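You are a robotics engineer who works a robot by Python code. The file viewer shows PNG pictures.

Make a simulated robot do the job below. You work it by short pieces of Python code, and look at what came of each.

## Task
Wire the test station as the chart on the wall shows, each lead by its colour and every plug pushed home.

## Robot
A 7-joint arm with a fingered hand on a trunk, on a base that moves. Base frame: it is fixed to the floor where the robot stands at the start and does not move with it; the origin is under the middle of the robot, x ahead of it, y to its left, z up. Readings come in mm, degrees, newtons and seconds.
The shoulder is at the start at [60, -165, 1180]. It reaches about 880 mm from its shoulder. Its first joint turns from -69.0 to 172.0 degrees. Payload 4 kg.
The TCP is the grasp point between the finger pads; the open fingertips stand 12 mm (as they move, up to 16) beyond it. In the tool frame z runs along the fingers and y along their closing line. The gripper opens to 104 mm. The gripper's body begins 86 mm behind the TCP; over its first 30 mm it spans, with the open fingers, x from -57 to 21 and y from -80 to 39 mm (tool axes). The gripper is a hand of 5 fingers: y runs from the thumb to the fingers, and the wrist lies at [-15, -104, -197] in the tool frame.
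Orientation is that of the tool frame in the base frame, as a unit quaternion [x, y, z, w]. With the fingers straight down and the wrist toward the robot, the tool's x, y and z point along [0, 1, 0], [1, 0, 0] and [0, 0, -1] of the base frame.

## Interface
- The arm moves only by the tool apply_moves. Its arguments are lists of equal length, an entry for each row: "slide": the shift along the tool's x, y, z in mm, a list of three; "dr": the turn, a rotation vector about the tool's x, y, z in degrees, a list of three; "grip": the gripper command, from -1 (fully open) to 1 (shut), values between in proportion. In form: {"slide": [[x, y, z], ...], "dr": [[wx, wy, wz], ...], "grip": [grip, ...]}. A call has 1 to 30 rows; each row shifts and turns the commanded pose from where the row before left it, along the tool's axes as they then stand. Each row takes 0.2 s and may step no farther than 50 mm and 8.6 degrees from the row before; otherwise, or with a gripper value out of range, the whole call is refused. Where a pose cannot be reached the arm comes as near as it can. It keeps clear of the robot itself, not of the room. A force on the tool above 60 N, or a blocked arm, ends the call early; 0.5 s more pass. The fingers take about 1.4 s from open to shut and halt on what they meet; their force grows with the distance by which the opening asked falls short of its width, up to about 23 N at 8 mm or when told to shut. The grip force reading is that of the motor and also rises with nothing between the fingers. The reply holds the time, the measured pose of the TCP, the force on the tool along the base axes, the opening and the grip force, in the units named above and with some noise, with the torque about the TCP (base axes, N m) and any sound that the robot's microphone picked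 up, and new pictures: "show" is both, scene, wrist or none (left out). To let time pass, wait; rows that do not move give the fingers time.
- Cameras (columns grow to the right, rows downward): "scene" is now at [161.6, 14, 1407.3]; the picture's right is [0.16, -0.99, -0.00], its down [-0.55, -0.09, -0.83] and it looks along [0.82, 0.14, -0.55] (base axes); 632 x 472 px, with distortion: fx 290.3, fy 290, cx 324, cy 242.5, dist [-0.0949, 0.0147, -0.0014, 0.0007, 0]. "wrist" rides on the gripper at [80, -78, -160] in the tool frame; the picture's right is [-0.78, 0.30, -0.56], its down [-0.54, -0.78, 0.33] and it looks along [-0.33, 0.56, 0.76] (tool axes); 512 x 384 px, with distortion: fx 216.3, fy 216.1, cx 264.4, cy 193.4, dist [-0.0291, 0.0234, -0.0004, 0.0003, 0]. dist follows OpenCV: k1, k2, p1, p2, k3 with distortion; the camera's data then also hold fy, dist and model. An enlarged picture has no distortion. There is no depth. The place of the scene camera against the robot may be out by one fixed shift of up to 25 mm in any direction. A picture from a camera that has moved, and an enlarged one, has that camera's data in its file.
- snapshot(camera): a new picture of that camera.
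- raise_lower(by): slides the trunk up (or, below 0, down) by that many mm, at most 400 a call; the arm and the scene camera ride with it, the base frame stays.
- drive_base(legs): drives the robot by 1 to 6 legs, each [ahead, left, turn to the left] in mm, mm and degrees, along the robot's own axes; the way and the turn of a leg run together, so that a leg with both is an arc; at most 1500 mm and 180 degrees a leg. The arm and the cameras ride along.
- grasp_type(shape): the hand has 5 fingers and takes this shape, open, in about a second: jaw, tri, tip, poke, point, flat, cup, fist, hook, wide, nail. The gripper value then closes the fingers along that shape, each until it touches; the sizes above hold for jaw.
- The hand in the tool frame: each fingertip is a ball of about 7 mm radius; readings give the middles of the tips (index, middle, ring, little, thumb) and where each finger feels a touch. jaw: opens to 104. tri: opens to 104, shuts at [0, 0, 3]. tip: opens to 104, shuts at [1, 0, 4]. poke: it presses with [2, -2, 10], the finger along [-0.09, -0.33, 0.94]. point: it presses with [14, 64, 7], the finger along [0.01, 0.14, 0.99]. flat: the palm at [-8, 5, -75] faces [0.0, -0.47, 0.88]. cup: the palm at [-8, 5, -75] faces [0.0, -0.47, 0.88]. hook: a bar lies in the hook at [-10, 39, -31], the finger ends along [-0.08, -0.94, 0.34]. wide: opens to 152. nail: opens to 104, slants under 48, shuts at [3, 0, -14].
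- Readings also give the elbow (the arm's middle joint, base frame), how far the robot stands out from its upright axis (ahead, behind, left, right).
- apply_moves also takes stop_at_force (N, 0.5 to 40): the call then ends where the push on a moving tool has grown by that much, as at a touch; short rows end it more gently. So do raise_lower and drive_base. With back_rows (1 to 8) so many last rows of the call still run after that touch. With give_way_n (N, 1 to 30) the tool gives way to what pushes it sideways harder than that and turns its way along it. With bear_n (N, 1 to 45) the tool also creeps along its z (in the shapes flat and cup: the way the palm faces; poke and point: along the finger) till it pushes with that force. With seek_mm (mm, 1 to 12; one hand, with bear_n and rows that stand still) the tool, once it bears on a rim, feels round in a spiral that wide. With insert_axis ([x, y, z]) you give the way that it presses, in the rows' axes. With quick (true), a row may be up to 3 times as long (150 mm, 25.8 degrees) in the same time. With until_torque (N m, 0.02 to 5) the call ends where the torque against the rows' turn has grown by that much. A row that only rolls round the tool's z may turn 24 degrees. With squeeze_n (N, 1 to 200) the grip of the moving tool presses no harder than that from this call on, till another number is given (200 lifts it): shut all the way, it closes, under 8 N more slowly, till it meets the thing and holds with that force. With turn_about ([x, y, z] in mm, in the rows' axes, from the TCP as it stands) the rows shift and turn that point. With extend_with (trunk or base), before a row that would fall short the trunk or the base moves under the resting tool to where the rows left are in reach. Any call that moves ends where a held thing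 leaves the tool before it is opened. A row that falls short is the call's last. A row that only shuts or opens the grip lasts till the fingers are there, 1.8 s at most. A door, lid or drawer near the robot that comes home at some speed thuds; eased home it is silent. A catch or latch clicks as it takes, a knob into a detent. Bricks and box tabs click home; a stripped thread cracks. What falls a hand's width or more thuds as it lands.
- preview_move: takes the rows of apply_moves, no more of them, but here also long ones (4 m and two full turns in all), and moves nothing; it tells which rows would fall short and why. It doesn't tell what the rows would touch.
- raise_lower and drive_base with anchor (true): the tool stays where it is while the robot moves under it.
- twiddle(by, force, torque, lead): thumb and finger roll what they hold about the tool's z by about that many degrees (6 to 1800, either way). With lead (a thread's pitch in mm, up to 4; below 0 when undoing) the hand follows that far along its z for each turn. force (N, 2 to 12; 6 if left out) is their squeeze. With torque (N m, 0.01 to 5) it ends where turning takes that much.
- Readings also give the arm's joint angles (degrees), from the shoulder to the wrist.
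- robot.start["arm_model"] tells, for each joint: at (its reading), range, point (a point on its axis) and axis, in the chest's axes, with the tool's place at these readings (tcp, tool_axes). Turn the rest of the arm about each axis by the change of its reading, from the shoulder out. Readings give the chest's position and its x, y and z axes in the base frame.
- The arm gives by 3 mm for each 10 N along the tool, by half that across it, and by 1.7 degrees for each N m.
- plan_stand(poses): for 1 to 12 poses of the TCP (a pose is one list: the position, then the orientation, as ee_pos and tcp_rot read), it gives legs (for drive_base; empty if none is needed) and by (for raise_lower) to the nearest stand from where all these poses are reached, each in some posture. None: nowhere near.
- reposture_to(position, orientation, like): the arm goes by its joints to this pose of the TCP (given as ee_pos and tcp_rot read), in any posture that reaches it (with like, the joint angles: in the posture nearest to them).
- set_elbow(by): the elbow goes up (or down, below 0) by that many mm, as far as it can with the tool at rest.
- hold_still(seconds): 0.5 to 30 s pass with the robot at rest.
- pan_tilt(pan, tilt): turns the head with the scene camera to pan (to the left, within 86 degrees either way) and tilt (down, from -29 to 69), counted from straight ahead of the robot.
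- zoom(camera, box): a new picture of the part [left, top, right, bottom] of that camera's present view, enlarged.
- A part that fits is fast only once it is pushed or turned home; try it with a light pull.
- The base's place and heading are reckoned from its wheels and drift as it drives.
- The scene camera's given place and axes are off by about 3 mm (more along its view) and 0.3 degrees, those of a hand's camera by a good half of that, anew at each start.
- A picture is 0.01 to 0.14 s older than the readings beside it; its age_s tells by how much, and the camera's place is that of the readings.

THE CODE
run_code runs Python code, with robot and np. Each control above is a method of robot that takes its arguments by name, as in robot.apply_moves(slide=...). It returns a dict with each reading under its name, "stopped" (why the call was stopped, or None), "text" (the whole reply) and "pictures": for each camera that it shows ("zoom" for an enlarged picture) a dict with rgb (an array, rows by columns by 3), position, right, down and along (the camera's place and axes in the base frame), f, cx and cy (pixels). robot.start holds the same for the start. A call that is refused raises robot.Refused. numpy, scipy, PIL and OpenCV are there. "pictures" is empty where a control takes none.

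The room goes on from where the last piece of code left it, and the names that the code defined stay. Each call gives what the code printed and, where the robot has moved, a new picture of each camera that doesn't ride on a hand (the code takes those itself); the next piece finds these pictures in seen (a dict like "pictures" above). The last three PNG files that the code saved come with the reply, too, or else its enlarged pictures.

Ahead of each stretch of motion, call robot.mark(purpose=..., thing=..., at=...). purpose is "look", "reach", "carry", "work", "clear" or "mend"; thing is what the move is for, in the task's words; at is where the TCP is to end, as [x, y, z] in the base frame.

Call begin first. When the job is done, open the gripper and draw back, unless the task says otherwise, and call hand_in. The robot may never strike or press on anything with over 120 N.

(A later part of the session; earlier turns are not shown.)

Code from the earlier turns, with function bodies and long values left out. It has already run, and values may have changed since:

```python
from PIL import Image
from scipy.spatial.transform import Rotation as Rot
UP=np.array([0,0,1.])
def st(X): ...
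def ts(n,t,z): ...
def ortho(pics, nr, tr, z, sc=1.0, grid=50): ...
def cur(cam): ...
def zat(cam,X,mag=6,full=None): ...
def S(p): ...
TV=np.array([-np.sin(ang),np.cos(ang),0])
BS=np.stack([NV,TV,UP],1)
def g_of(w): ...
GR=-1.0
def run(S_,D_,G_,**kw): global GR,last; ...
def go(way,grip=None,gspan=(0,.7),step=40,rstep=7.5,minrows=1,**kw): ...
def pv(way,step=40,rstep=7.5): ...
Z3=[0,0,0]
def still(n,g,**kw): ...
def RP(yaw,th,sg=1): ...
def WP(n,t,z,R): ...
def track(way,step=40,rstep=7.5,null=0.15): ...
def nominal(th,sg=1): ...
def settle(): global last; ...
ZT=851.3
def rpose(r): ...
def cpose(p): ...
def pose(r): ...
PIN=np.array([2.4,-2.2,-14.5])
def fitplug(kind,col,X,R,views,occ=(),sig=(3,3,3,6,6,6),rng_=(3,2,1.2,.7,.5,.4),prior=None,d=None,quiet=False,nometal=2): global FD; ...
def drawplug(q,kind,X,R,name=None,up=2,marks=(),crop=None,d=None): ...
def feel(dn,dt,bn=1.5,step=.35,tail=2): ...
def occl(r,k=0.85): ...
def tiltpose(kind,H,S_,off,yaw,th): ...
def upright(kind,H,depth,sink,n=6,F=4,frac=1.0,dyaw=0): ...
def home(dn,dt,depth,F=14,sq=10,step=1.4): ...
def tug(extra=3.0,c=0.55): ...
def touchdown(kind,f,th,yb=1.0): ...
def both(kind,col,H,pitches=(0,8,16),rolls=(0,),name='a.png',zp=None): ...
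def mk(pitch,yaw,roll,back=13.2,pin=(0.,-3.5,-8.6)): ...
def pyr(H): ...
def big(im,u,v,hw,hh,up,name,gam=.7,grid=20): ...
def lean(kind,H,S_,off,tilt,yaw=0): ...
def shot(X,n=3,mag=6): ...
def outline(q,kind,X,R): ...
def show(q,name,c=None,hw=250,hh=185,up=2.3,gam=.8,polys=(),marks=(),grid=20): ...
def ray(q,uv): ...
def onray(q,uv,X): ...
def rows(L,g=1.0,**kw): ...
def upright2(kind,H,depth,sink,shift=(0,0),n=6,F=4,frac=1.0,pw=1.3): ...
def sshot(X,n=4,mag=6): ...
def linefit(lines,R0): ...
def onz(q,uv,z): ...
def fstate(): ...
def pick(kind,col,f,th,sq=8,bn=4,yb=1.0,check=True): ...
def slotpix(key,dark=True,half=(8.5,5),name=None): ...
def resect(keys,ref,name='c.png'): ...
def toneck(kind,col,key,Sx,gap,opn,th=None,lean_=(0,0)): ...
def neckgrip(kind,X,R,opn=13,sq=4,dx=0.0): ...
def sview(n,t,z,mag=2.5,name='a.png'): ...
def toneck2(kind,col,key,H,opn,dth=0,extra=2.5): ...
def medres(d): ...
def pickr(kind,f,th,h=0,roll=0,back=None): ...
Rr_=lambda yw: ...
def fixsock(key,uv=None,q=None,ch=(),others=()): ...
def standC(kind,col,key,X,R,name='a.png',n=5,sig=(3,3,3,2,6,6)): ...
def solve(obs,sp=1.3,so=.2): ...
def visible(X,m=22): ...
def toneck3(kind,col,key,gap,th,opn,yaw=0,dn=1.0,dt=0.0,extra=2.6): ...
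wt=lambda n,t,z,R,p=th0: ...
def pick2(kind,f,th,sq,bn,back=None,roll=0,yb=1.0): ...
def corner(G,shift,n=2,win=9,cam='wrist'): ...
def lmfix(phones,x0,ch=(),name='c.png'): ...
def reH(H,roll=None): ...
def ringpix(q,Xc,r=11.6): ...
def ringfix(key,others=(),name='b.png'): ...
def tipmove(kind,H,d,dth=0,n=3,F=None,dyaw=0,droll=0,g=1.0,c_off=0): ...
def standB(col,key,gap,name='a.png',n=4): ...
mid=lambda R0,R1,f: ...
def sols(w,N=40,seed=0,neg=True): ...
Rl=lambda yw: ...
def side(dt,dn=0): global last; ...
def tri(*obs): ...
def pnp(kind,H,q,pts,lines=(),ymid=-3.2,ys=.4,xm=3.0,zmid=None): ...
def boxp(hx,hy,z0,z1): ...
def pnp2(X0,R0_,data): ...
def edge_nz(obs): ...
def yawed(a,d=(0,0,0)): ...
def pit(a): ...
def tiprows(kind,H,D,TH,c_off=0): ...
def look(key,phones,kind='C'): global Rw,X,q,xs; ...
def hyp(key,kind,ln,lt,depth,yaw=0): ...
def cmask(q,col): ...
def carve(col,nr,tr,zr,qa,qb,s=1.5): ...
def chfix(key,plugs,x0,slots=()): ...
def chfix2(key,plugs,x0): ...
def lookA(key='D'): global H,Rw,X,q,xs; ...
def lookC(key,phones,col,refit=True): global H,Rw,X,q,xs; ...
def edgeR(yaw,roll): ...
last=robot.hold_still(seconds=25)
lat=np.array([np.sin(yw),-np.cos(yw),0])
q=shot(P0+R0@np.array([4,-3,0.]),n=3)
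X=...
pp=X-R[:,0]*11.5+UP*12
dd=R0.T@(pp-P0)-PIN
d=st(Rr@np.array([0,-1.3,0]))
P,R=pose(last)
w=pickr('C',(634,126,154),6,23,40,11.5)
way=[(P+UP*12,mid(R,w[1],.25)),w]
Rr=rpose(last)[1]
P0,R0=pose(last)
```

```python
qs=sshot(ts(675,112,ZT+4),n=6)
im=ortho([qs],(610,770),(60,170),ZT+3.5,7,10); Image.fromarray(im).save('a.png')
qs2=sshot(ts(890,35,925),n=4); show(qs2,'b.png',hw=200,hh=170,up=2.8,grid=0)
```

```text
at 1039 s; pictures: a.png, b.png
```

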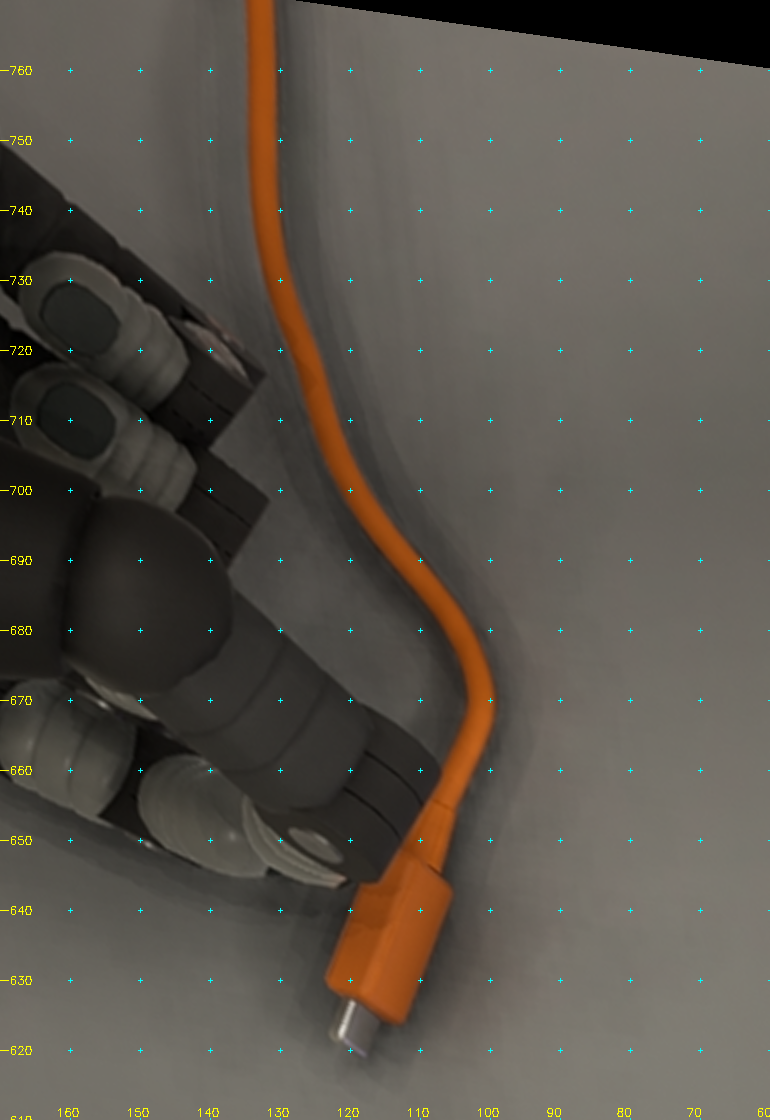

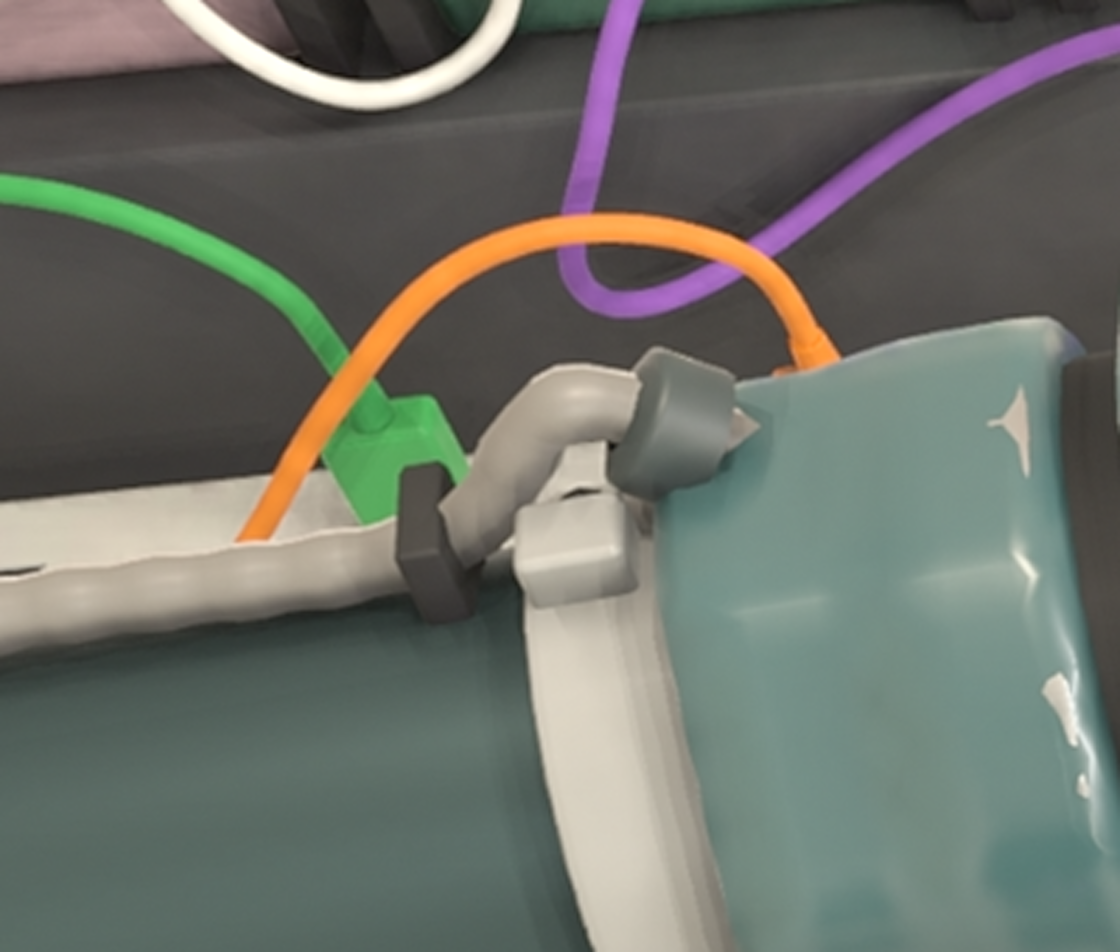

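```python
r=robot.snapshot(camera='scene'); Image.fromarray(np.asarray(r['pictures']['scene']['rgb'])).resize((1264,944),Image.BICUBIC).save('a.png')
r=robot.snapshot(camera='wrist'); Image.fromarray(np.asarray(r['pictures']['wrist']['rgb'])).resize((1024,768),Image.BICUBIC).save('b.png')
```

```text
at 1039 s; pictures: a.png, b.png
```

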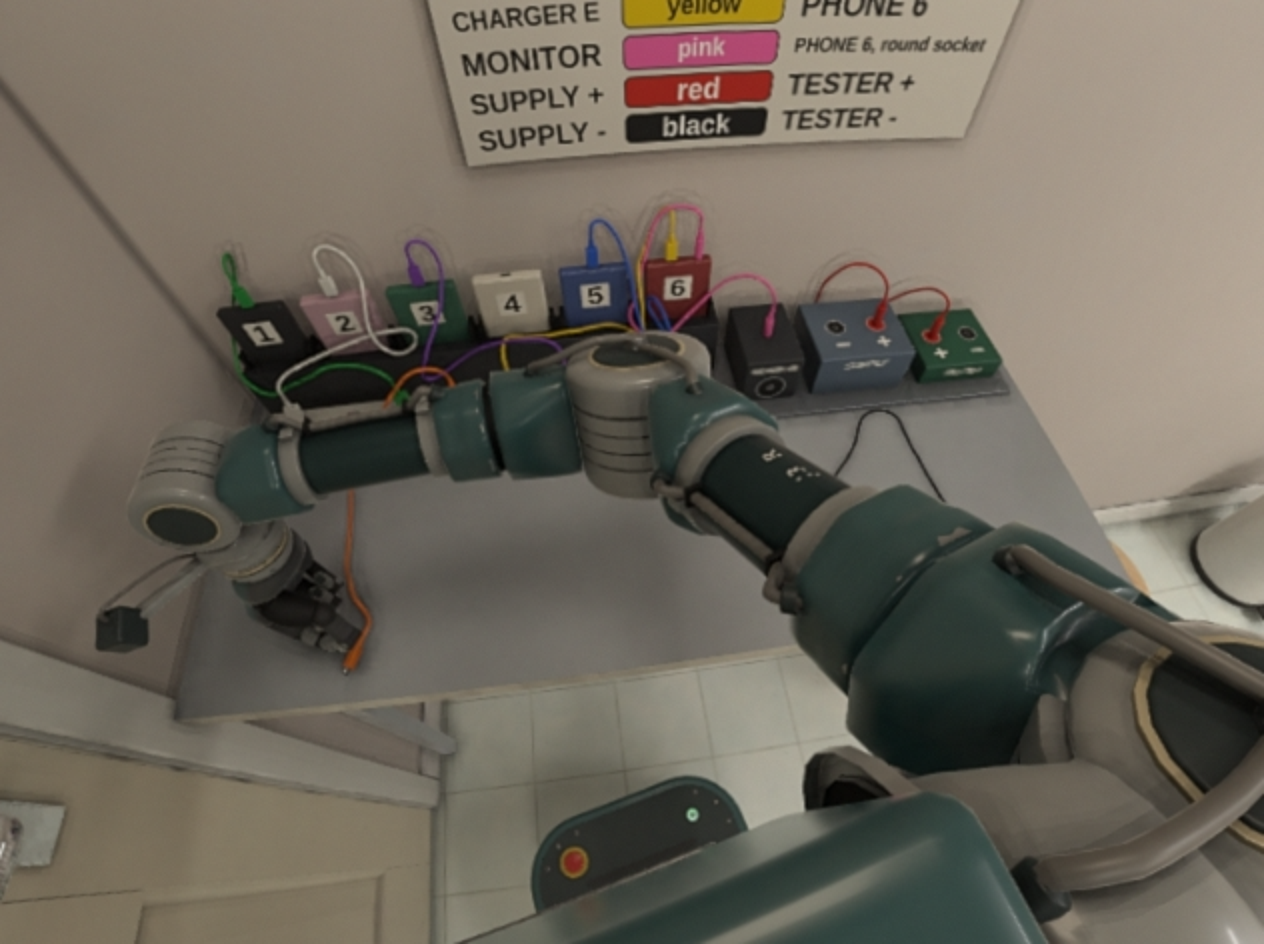

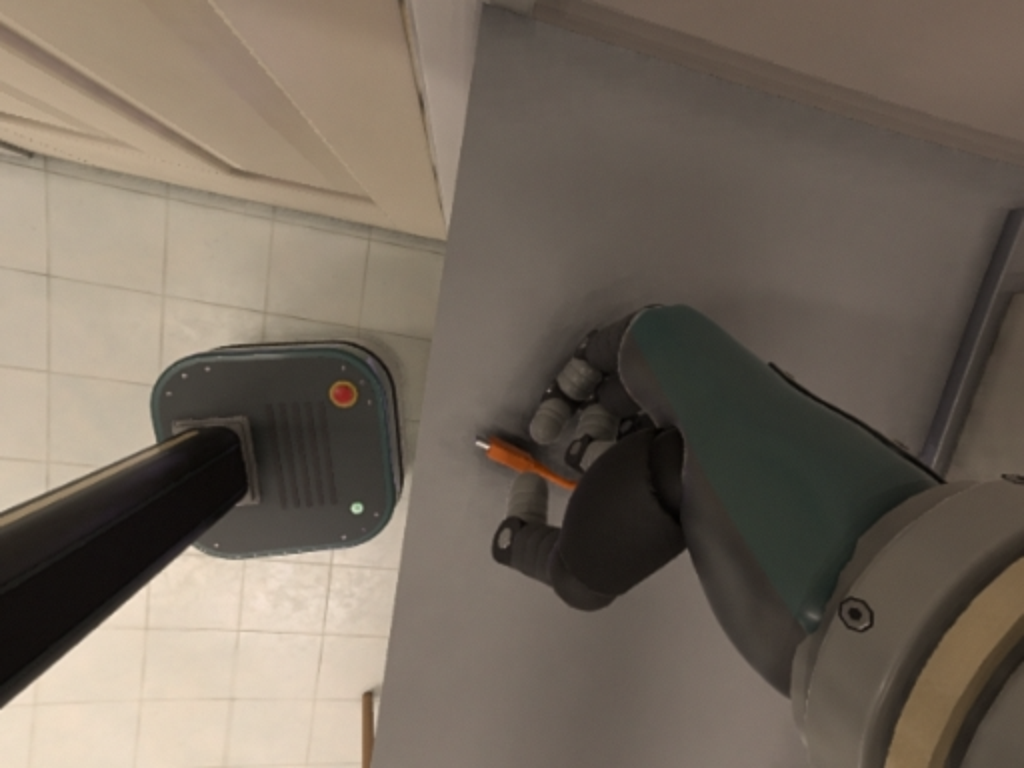

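```python
X0=ts(627,118,ZT+6.2); R0_=edgeR(157,90); c=X0-R0_[:,0]*8
vs=[sshot(c),shot(c)]
X,R=fitplug('C','orange',X0,R0_,vs,occl(last),sig=(3,3,.6,4,2,6))
Image.fromarray(np.hstack([drawplug(q,'C',X,R,up=2.5 if q['rgb'].shape[1]>600 else 1.6,crop=(440,440) if q['rgb'].shape[1]>600 else (600,440)) for q in vs])).save('a.png')
A=BS.T@R; print(st(X),np.degrees(np.arctan2(A[1,0],A[0,0]))%360,A.round(2))
```

```text
fit d [ 0.2  0.1  1.5 -2.  -3.7 -3.5] n 226 med 0.40 px
[626.2 116.7 857.4] 160.78722407776917 [[-0.9 -0.  -0.3]
 [ 0.3  0.1 -0.9]
 [ 0.1 -1.  -0. ]]
at 1039 s; pictures: a.png
```

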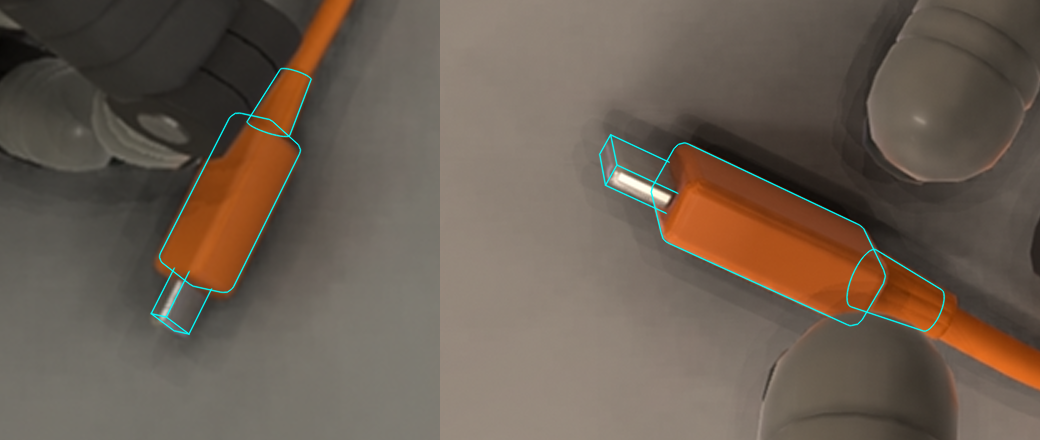

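```python
f=(626.2,116.7,160.0)
P0,R0=pose(last); print('pin now',st(P0+R0@PIN))
wl=(P0+UP*13+TV*-2,mid(R0,RP(160,6),.25))
wh=pickr('C',f,6,14,0,11.5)
def atJ(n,t,z,yaw,th=6,back=35):
    a=np.array([np.cos(np.radians(yaw)),np.sin(np.radians(yaw))]); return WP(n+a[0]*back,t+a[1]*back,z,RP(yaw,th))
wa=atJ(620,140,880,175); wb=atJ(580,168,895,222)
track([wl,wh,wa,wb],step=20)
pv([wl,wh,wa,wb])
for w in (wh,wa,wb): print(st(w[0]), 'cam',st(w[0]+w[1]@[80,-78,-160]))
```

```text
pin now [645.3 120.  876.8]
0 [643. 113. 864.] [ 67.  -5. -89.  78.  73. -88.  31.] e0 0 wr [ 697.  139. 1080.] el [ 709. -181. 1099.]
3 [643. 111. 874.] [ 68.   5. -91.  96.  64. -74.  38.] e0 0 wr [ 671.   75. 1093.] el [ 728. -240. 1103.]
6 [639. 114. 858.] [ 59.  15. -91. 109.  40. -60.  43.] e0 0 wr [ 638.    8. 1055.] el [ 710. -304. 1058.]
9 [592. 143. 864.] [ 57.  10. -90. 108.  44. -59.  32.] e0 0 wr [ 614.   34. 1059.] el [ 703. -273. 1048.]
12 [569. 150. 871.] [ 59.   7. -90. 103.  61. -56.   7.] e0 0 wr [ 626.   55. 1065.] el [ 708. -254. 1059.]
15 [555. 150. 878.] [ 60.   3. -88.  97.  79. -60. -21.] e0 0 wr [ 643.   82. 1072.] el [ 707. -232. 1065.]
17 [553. 147. 880.] [ 60.   1. -87.  94.  84. -64. -32.] e0 0 wr [ 649.   93. 1075.] el [ 704. -223. 1063.]
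14 rows: every row is in reach
fingertips at the last pose, as now bent (base frame): [[477.0, 302.0, 896.0], [500.0, 304.0, 929.0], [511.0, 319.0, 937.0], [519.0, 329.0, 942.0], [503.0, 287.0, 898.0]]
[638.6 114.5 857.9] cam [ 552.9   62.7 1025.4]
[586.2 145.2 865.3] cam [ 516.8   72.9 1032.8]
[553.2 146.8 880.3] cam [ 558.7   46.8 1047.8]
at 1039 s; pictures: scene
```

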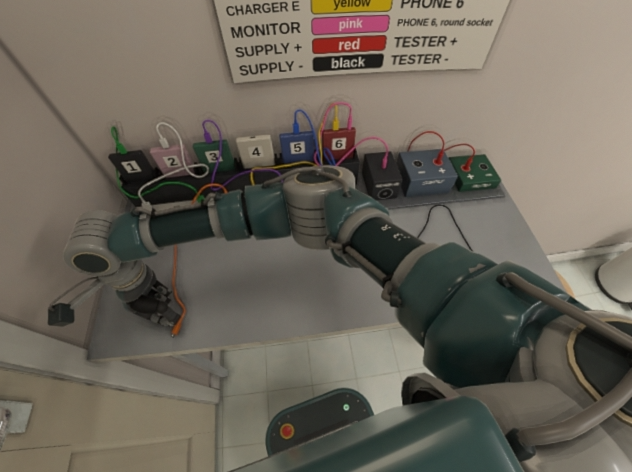

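```python
robot.mark(purpose='mend',thing='orange lead, small plug (kinked cord)',at=wh[0].tolist())
Rm=mid(R0,wh[1],.4); wl=WP(643,118,880,Rm)
go([wl,wh],grip=g_of(20),step=20); settle()
X0=ts(626.2,116.7,ZT+6.2); R0_=edgeR(160,90); c=X0-R0_[:,0]*8
vs=[shot(c)]
X,R=fitplug('C','orange',X0,R0_,vs,occl(last),sig=(3,.4,3,4,6,2))
drawplug(vs[0],'C',X,R,'a.png',up=2.5,crop=(1000,800))
A=BS.T@R; print(st(X),np.degrees(np.arctan2(A[1,0],A[0,0]))%360,A.round(2))
P0,R0=pose(last); print('pin',st(P0+R0@PIN), last['fingertips'][0],last['fingertips'][4])
```

```text
t 1040.6 tcp [638.9 114.4 859.5] F [-0.  -0.1 -0.1] w 19.0 ff 0.0 q [56, 15, -89, 110, 38, -61, 42] stopped None
   | joints allow a turn about the tool's z of: [130.0, -200.0]
   rows 6 err [ 0.3 -0.1  1.6] [-0.   0.1 -0.3]
fit d [-0.4 -0.   0.3  2.4 -0.1 -1.8] n 95 med 0.37 px
[626.5 116.3 857.5] 160.1095897023915 [[-0.9 -0.  -0.3]
 [ 0.3 -0.  -0.9]
 [ 0.  -1.   0. ]]
pin [637.8 111.6 874.4] [3.4, 16.8, -14.2] [2.2, -17.5, -14.8]
at 1041 s; pictures: scene, a.png
```

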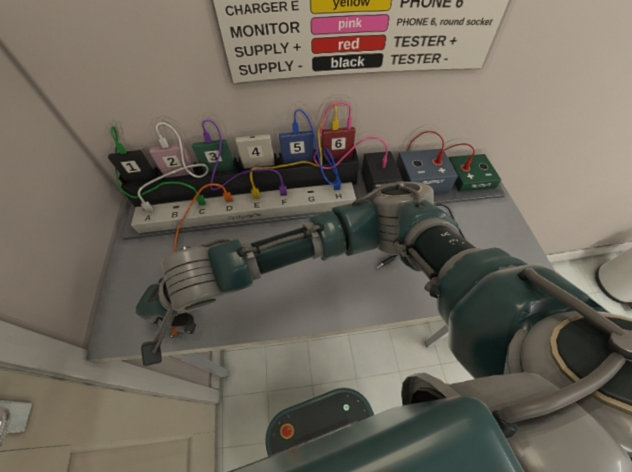

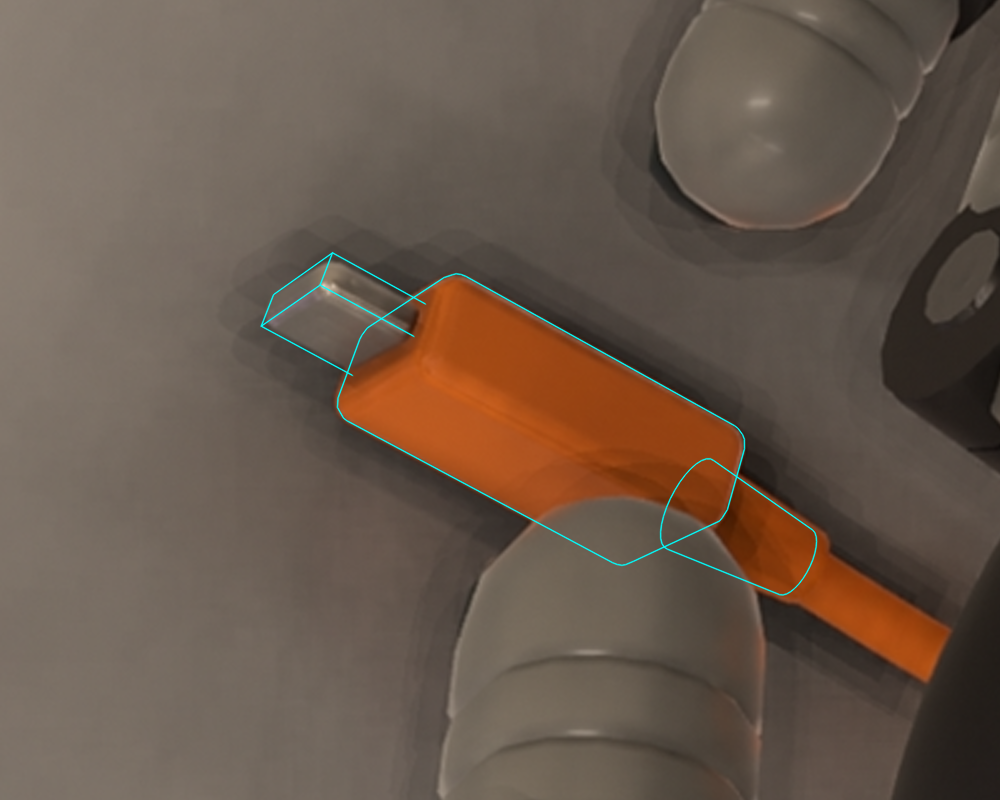

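```python
f=(626.5,116.3,160.1)
ok=pick2('C',f,6,7,2.3,back=11.5,yb=0)
```

```text
t 1042.2 tcp [637.3 116.5 848.7] F [ 0.5  0.9 -0.4] w 19.0 ff 0.2 q [55, 15, -89, 108, 37, -60, 41] stopped None
   | joints allow a turn about the tool's z of: [130.0, -200.0]
   rows 1 err [-1.6  2.4 -0.2] [0.  0.3 0.1]
t 1044.0 tcp [637.9 116.1 842.9] F [-0.4  0.4  1.2] w 19.1 ff 0.1 q [54, 15, -89, 108, 36, -59, 41] stopped stopped in row 6: the force on the tool changed by as much as was asked; the commanded pose now lies on the row's line, as far along as the tool got
   | touch: [[2.1, 16.9, -7.2], -, -, -, [-2.5, -16.3, -6.5]]
   | joints allow a turn about the tool's z of: [80.0, -200.0]
   | stopped in row 6: the force on the tool changed by as much as was asked; the commanded pose now lies on the row's line, as far along as the tool got
touch after descent [[2.1, 16.9, -7.2], None, None, None, [-2.5, -16.3, -6.5]] pin [636.4 114.3 857.6]
t 1045.5 tcp [637.9 115.8 842.2] F [ 0.6 -0.2  2.2] w 4.0 ff 6.7 q [54, 15, -89, 108, 36, -59, 41] stopped None
   | mean force: [-0.22, 0.09, 2.1]
   | touch: [[4.4, 2.9, -12.1], -, -, -, [2.9, -5.4, -15.5]]
   | joints allow a turn about the tool's z of: [80.0, -200.0]
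['mean force: [-0.22, 0.09, 2.1]'] touch [[4.4, 2.9, -12.1], [2.9, -5.4, -15.5]] tips [4.5, 5.8, -13.7] [2.8, -11.0, -15.8] w 4.0 ff 6.7
at 1045 s; pictures: scene
```

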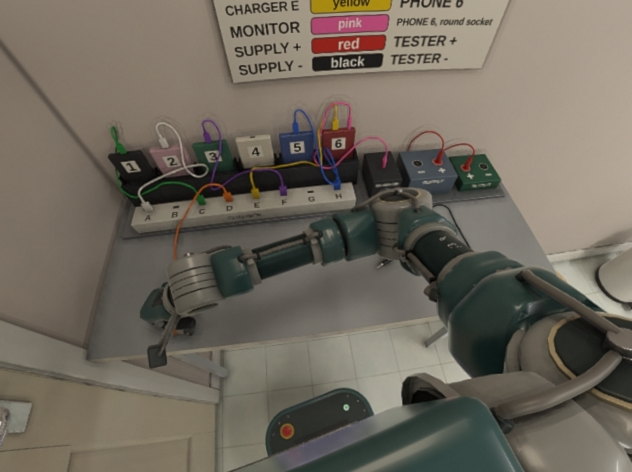

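```python
P0,R0=pose(last)
w1=(P0+UP*14,R0); w2=atJ(625,135,888,180); w3=atJ(586,160,893,208)
robot.mark(purpose='mend',thing='orange lead: bend the kink back',at=w3[0].tolist())
go([w1,w2,w3],step=16,rstep=6); r=robot.hold_still(seconds=1); last=r; fstate()
P0,R0=pose(last)
q=shot(P0+R0@(PIN+[-20,-10,0]),mag=2.5); show(q,'a.png',grid=0)
sview(650,130,890,mag=2.5,name='b.png')
```

```text
t 1048.7 tcp [553.7 147.9 876. ] F [-0.3 -0.4 -1. ] w 3.1 ff 7.0 q [65, 4, -94, 100, 77, -53, -11] stopped None
   | touch: [[4.5, 1.2, -14.9], -, -, -, [2.6, -5.7, -14.6]]
   | joints allow a turn about the tool's z of: [130.0, -90.0]
   rows 11 err [-1.2  1.9 -2.3] [ 0.2 -0.2  0. ]
['mean force: [0.22, 0.02, -0.04]'] touch [[3.3, 1.2, -14.0], [2.5, -5.3, -14.1]] tips [4.5, 5.8, -13.7] [2.5, -10.6, -14.6] w 3.2 ff 7.3
at 1050 s; pictures: scene, a.png, b.png
```

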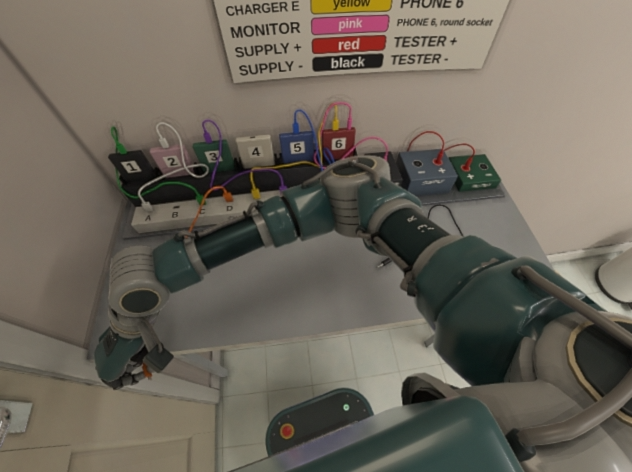

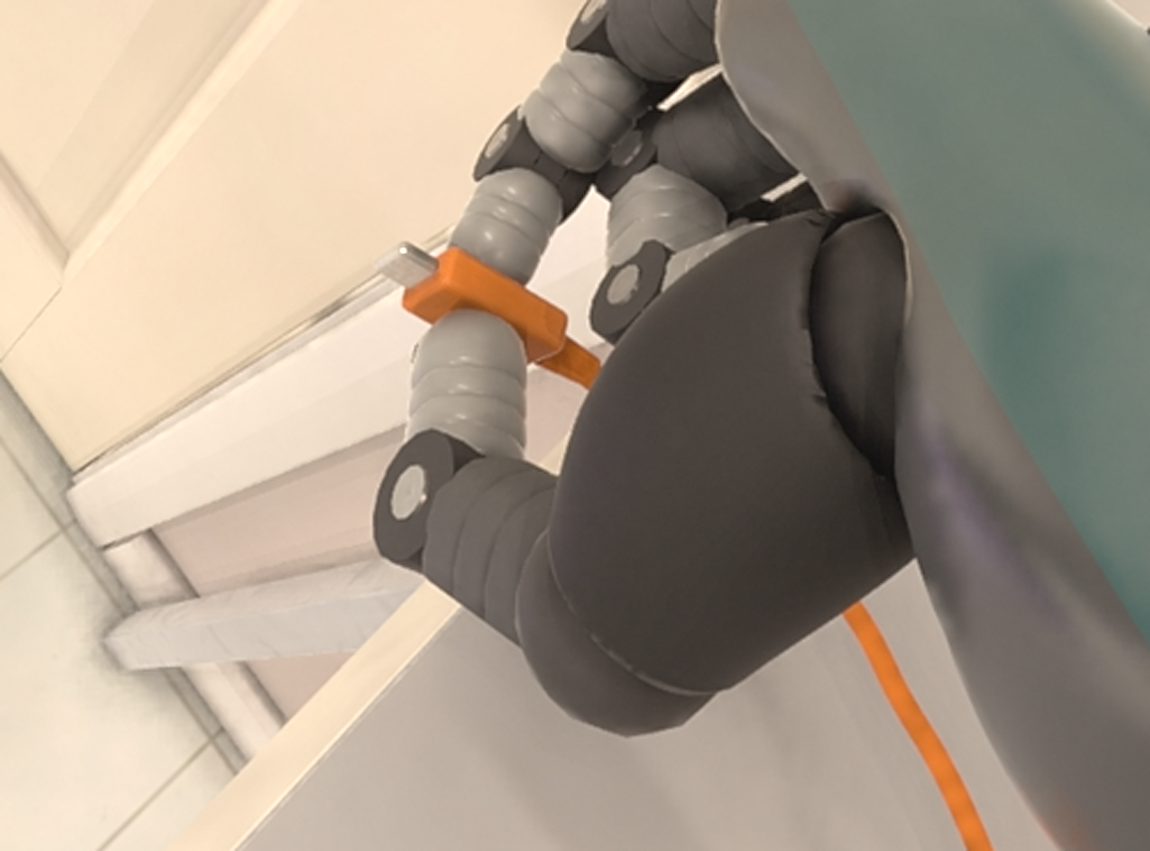

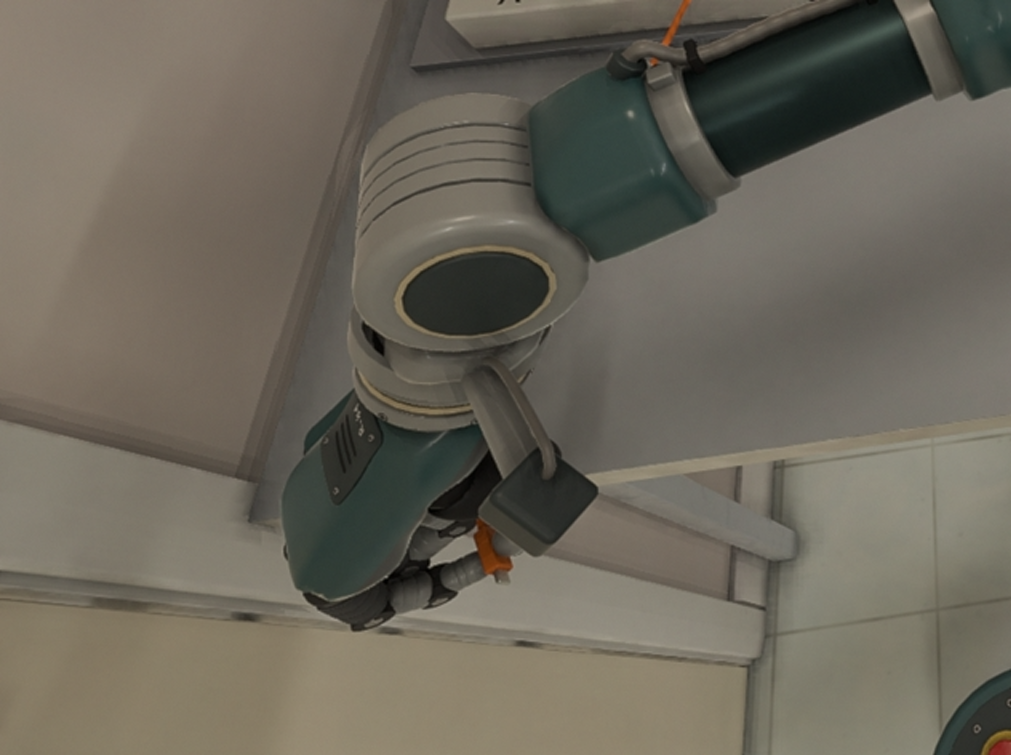

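```python
w=atJ(577,164,893,226)
go([w],step=6,rstep=5); last=robot.hold_still(seconds=1.5); fstate()
P0,R0=pose(last)
def inhand(Hx,name='a.png'):
    P0,R0=pose(last); X,R=P0+R0@Hx[0],R0@Hx[1]; q=shot(X-R[:,0]*8)
    X,R=fitplug('C','orange',X,R,[q],occl(last),sig=(2,1.5,1,6,8,8)); drawplug(q,'C',X,R,name,up=2.2,crop=(1000,800))
    A=BS.T@R; print('front',st(X),'yaw %.1f pitch %.1f'%(np.degrees(np.arctan2(A[1,0],A[0,0]))%360,np.degrees(np.arcsin(A[2,0]))),'J',st(X-R[:,0]*46.3)); return (R0.T@(X-P0),R0.T@R)
Re=nominal(6)@Rot.from_euler('x',90,degrees=True).as_matrix()
He=(np.array([3.5,-2.3,-14.3])+Re[:,0]*11.5,Re); He=inhand(He); print(He[0],He[1].round(2))
```

```text
t 1051.3 tcp [550.9 139.4 878.8] F [0.1 0.7 0.2] w 3.1 ff 6.6 q [65, 1, -92, 94, 91, -60, -36] stopped None
   | touch: [[4.1, 0.6, -13.9], -, -, -, [3.0, -6.0, -14.9]]
   | joints allow a turn about the tool's z of: [140.0, -80.0]
   rows 5 err [-0.8 -1.6  0.5] [-0.   0.2 -0. ]
['mean force: [0.21, -0.27, -0.21]'] touch [[4.2, 0.7, -14.3], [2.8, -6.6, -15.4]] tips [4.5, 5.8, -13.7] [3.0, -12.0, -14.4] w 3.1 ff 7.6
fit d [-2.1  0.2  1.5  2.1  0.9 -1.4] n 60 med 0.43 px
front [545.8 128.3 893.2] yaw 225.0 pitch 1.4 J [578.6 161.  892. ]
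[ 12.9  -3.8 -13.2] [[ 1.  -0.1  0. ]
 [ 0.  -0.  -1. ]
 [ 0.1  1.  -0. ]]
at 1053 s; pictures: scene, a.png
```

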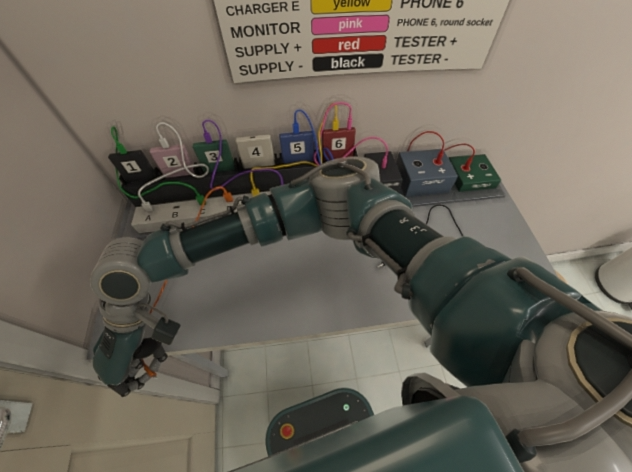

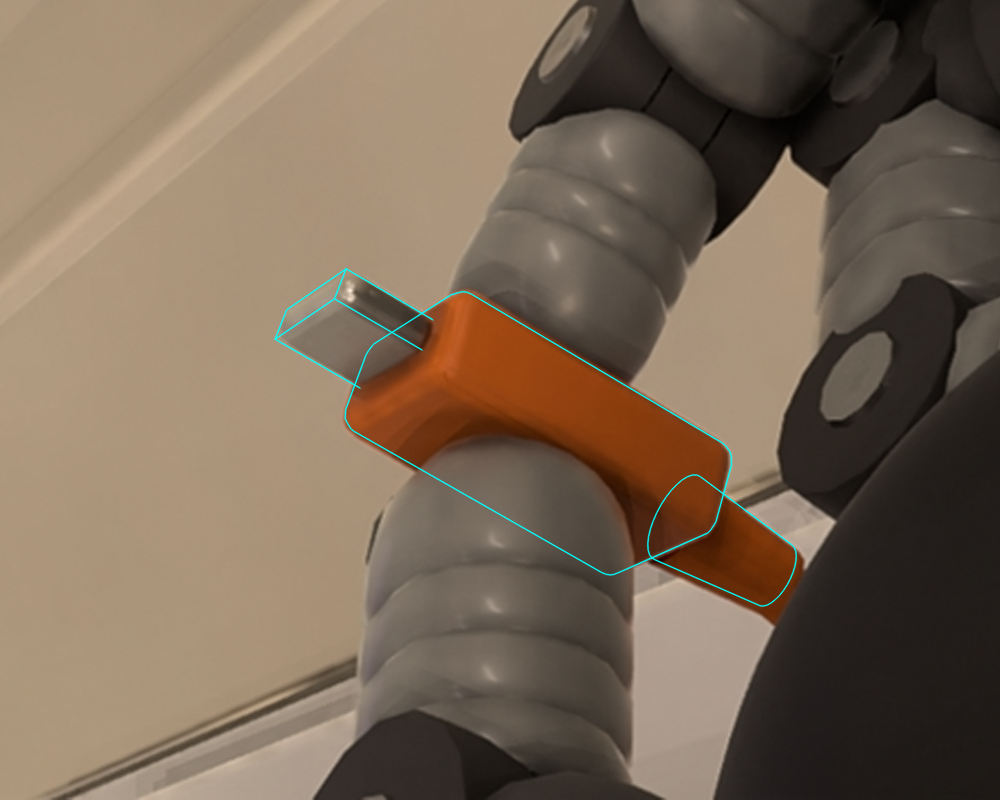

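```python
u=np.array([-0.905,0.425,0])
rows([u*2.4]*3,stop_at_force=1.5); last=robot.hold_still(seconds=1.5); fstate()
```

```text
t 1053.9 tcp [544.6 142.4 877.9] F [ 0.8  0.2 -0.7] w 3.1 ff 7.1 q [65, 0, -93, 94, 90, -60, -34] stopped None
   | touch: [[3.6, 1.0, -14.6], -, -, -, [1.8, -6.5, -14.7]]
   | joints allow a turn about the tool's z of: [140.0, -70.0]
['mean force: [0.39, -0.07, -0.24]'] touch [[3.8, 2.0, -14.6], [2.5, -5.6, -14.4]] tips [4.5, 5.8, -13.7] [3.0, -12.0, -14.4] w 3.1 ff 6.8
at 1055 s; pictures: scene
```

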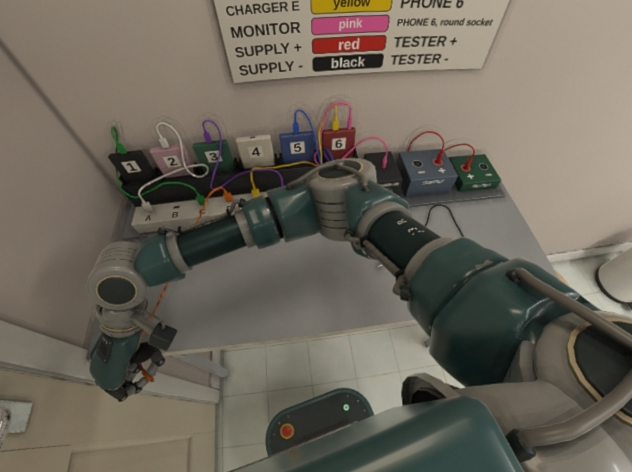

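```python
rows([u*2.2]*2,stop_at_force=1.5); last=robot.hold_still(seconds=1.0); fstate()
w1=atJ(600,152,890,214); w2=atJ(668,112,880,166)
robot.mark(purpose='mend',thing='orange lead, small plug: back over the table',at=w2[0].tolist())
go([w1,w2],step=16,rstep=7); settle(); fstate()
P0,R0=pose(last)
q=shot(P0+R0@(PIN+[-20,-10,0]),mag=2.5); show(q,'a.png',grid=0)
sview(690,110,880,mag=3,name='b.png')
```

```text
t 1056.3 tcp [540.  144.2 878.9] F [ 0.2  0.  -0.5] w 3.1 ff 7.1 q [65, 0, -93, 94, 90, -60, -34] stopped None
   | touch: [[4.4, 1.2, -13.3], -, -, -, [2.8, -5.8, -15.1]]
   | joints allow a turn about the tool's z of: [140.0, -70.0]
['mean force: [0.26, 0.04, 0.25]'] touch [[4.7, 1.6, -13.6], [2.8, -6.5, -16.0]] tips [4.5, 5.8, -13.7] [3.0, -12.0, -14.4] w 3.1 ff 6.9
t 1059.6 tcp [636.7 121.3 865.1] F [-0.1  0.3 -0.5] w 3.1 ff 6.8 q [60, 14, -90, 108, 44, -57, 36] stopped None
   | touch: [[3.0, 1.1, -13.7], -, -, -, [2.4, -5.8, -14.5]]
   | joints allow a turn about the tool's z of: [80.0, -190.0]
   rows 9 err [ 1.3 -1.1 -0.2] [-0.1  0.2  0.1]
['mean force: [-0.31, -0.2, -0.17]'] touch [[3.4, 1.0, -13.3], [3.2, -5.6, -15.1]] tips [4.5, 5.8, -13.7] [1.8, -12.1, -15.6] w 3.1 ff 6.9
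at 1060 s; pictures: scene, a.png, b.png
```

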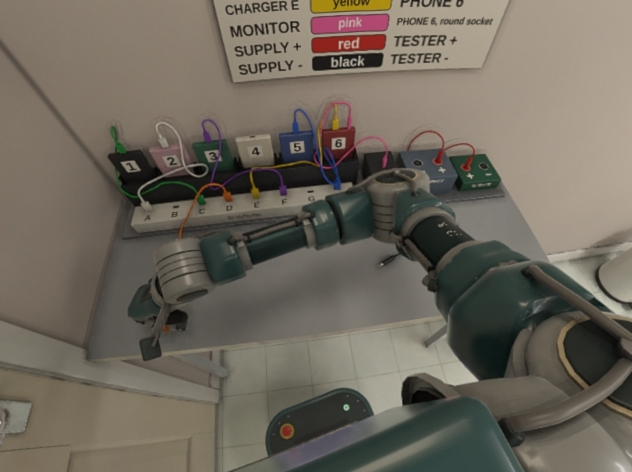

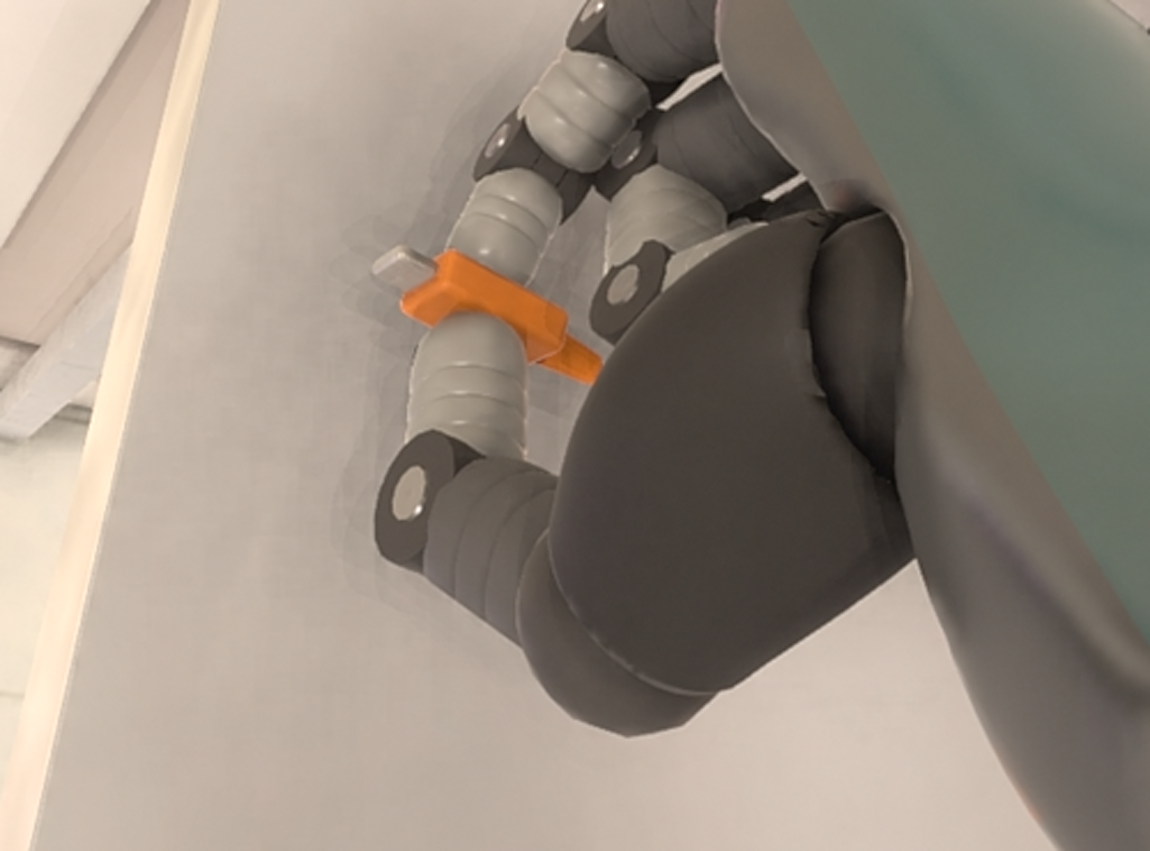

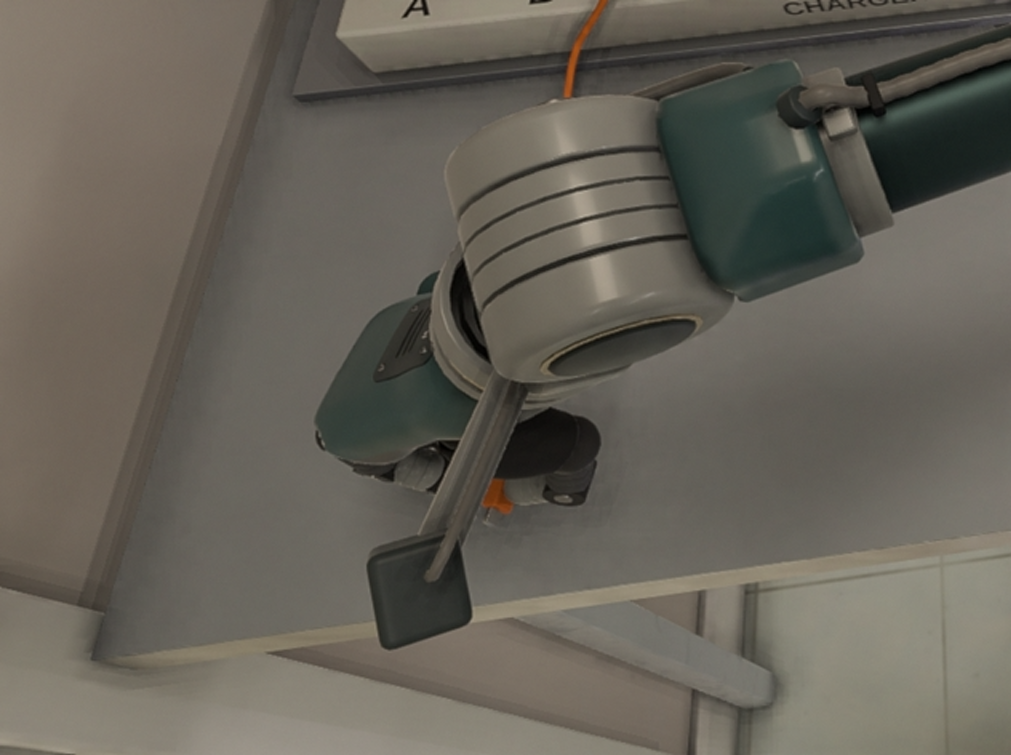

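```python
Rr=RP(160,4)@Rot.from_euler('x',42,degrees=True).as_matrix()
print('index side z',(BS.T@Rr)[2,1])
if (BS.T@Rr)[2,1]>0: Rr=RP(160,4)@Rot.from_euler('x',-42,degrees=True).as_matrix()
w=WP(638,116,877,Rr); pv([w])
robot.mark(purpose='mend',thing='orange lead, small plug: lay it flat',at=w[0].tolist())
go([w],step=16,rstep=7.5); settle(); fstate()
sview(690,110,870,mag=3.5,name='b.png')
fs=cur('scene'); Image.fromarray(ortho([S(fs),S(zat('scene',ts(680,110,868),3.5,fs)),S(zat('scene',ts(780,110,860),3.5,fs))],(600,900),(0,220),866,3,grid=20)).save('a.png')
```

```text
index side z -0.6675006378321547
7 rows: every row is in reach
fingertips at the last pose, as now bent (base frame): [[578.0, 296.0, 872.0], [594.0, 318.0, 910.0], [612.0, 321.0, 915.0], [624.0, 322.0, 920.0], [580.0, 283.0, 885.0]]
t 1061.8 tcp [634.7 109.1 864.8] F [-0.1 -0.5 -0.1] w 3.1 ff 7.0 q [69, -8, -92, 77, 75, -89, 28] stopped None
   | touch: [[3.5, 1.8, -12.9], -, -, -, [2.8, -6.0, -14.5]]
   | joints allow a turn about the tool's z of: [60.0, -70.0]
   rows 7 err [-2.   1.2  0.1] [-0.2  0.1 -0.3]
['mean force: [-0.15, -0.15, 0.15]'] touch [[4.2, 0.6, -14.0], [1.9, -5.5, -15.3]] tips [4.5, 5.8, -13.7] [2.5, -11.0, -15.4] w 3.1 ff 6.7
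at 1062 s; pictures: scene, b.png, a.png
```

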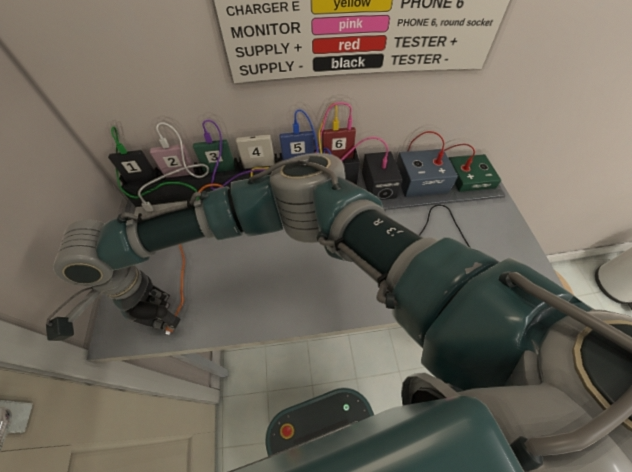

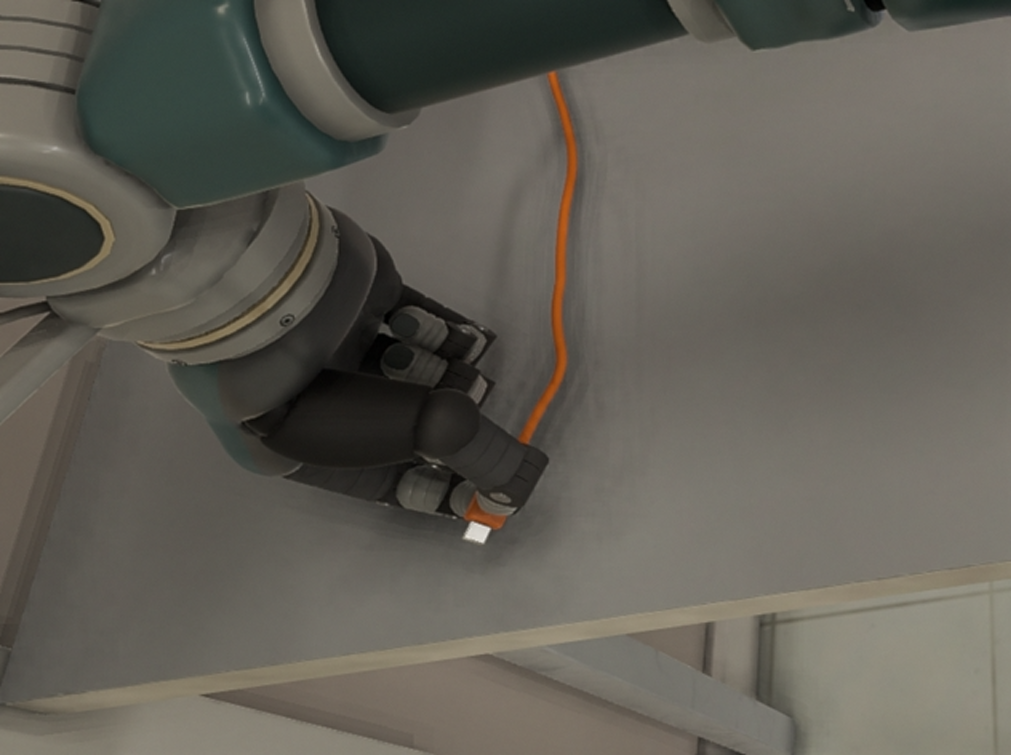

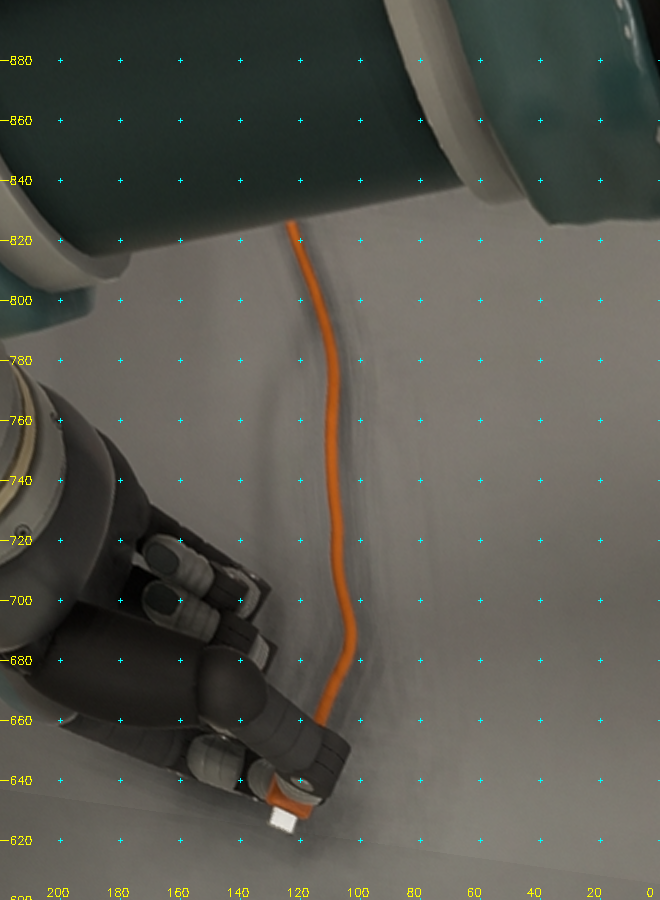

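```python
Jt=He[0]-He[1][:,0]*46.3; print(Jt)
def atJ2(n,t,z,yaw,roll=0,th=6):
    R=RP(yaw,th); ax=R@He[1][:,0]; R=Rot.from_rotvec(ax*np.radians(roll)).as_matrix()@R
    return (ts(n,t,z)-R@Jt,R)
w1=atJ2(650,120,892,182,18); w2=atJ2(600,150,895,225,-8); w3=atJ2(578,161,895,256,-18)
for w in (w1,w2,w3): print(st(w[0]),'y_z',(BS.T@w[1])[2,1],'cam',st(w[0]+w[1]@[80,-78,-160]),'wrist',st(w[0]+w[1]@[-15,-104,-197]))
track([w1,w2,w3],step=20); pv([w1,w2,w3],step=20)
```

```text
[-33.3  -4.6 -16.9]
[615.1 118.8 878.1] y_z -0.30887348890267374 cam [ 554.3   93.8 1061.9] wrist [ 653.5   81.4 1094.9]
[570.8 130.  882.4] y_z 0.1391204284370691 cam [ 596.9   14.1 1037.2] wrist [ 687.4   62.5 1060.4]
[561.1 129.4 883.6] y_z 0.30891032901729604 cam [ 667.2   36.6 1018.5] wrist [ 723.8  123.5 1036.4]
0 [636. 109. 865.] [ 70.  -8. -93.  77.  76. -88.  28.] e0 0 wr [ 683.  150. 1080.] el [ 709. -168. 1115.]
3 [622. 116. 875.] [ 70.   0. -93.  92.  72. -75.  21.] e0 0 wr [ 661.  104. 1095.] el [ 724. -210. 1114.]
6 [601. 123. 880.] [ 65.   6. -89.  98.  73. -65.   0.] e0 0 wr [ 661.   68. 1089.] el [ 721. -247. 1089.]
9 [577. 129. 882.] [ 59.   7. -85.  96.  86. -62. -31.] e0 0 wr [ 677.   61. 1070.] el [ 707. -258. 1060.]
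12 [565. 130. 883.] [ 56.   3. -80.  85. 101. -73. -62.] e0 0 wr [ 707.   86. 1050.] el [ 692. -234. 1043.]
15 [561. 129. 884.] [ 56.  -4. -80.  72. 110. -86. -81.] e0 0 wr [ 724.  123. 1037.] el [ 684. -194. 1048.]
15 rows: every row is in reach
fingertips at the last pose, as now bent (base frame): [[502.0, 278.0, 899.0], [523.0, 295.0, 937.0], [525.0, 313.0, 943.0], [528.0, 325.0, 946.0], [518.0, 280.0, 895.0]]
at 1062 s; pictures: scene
```

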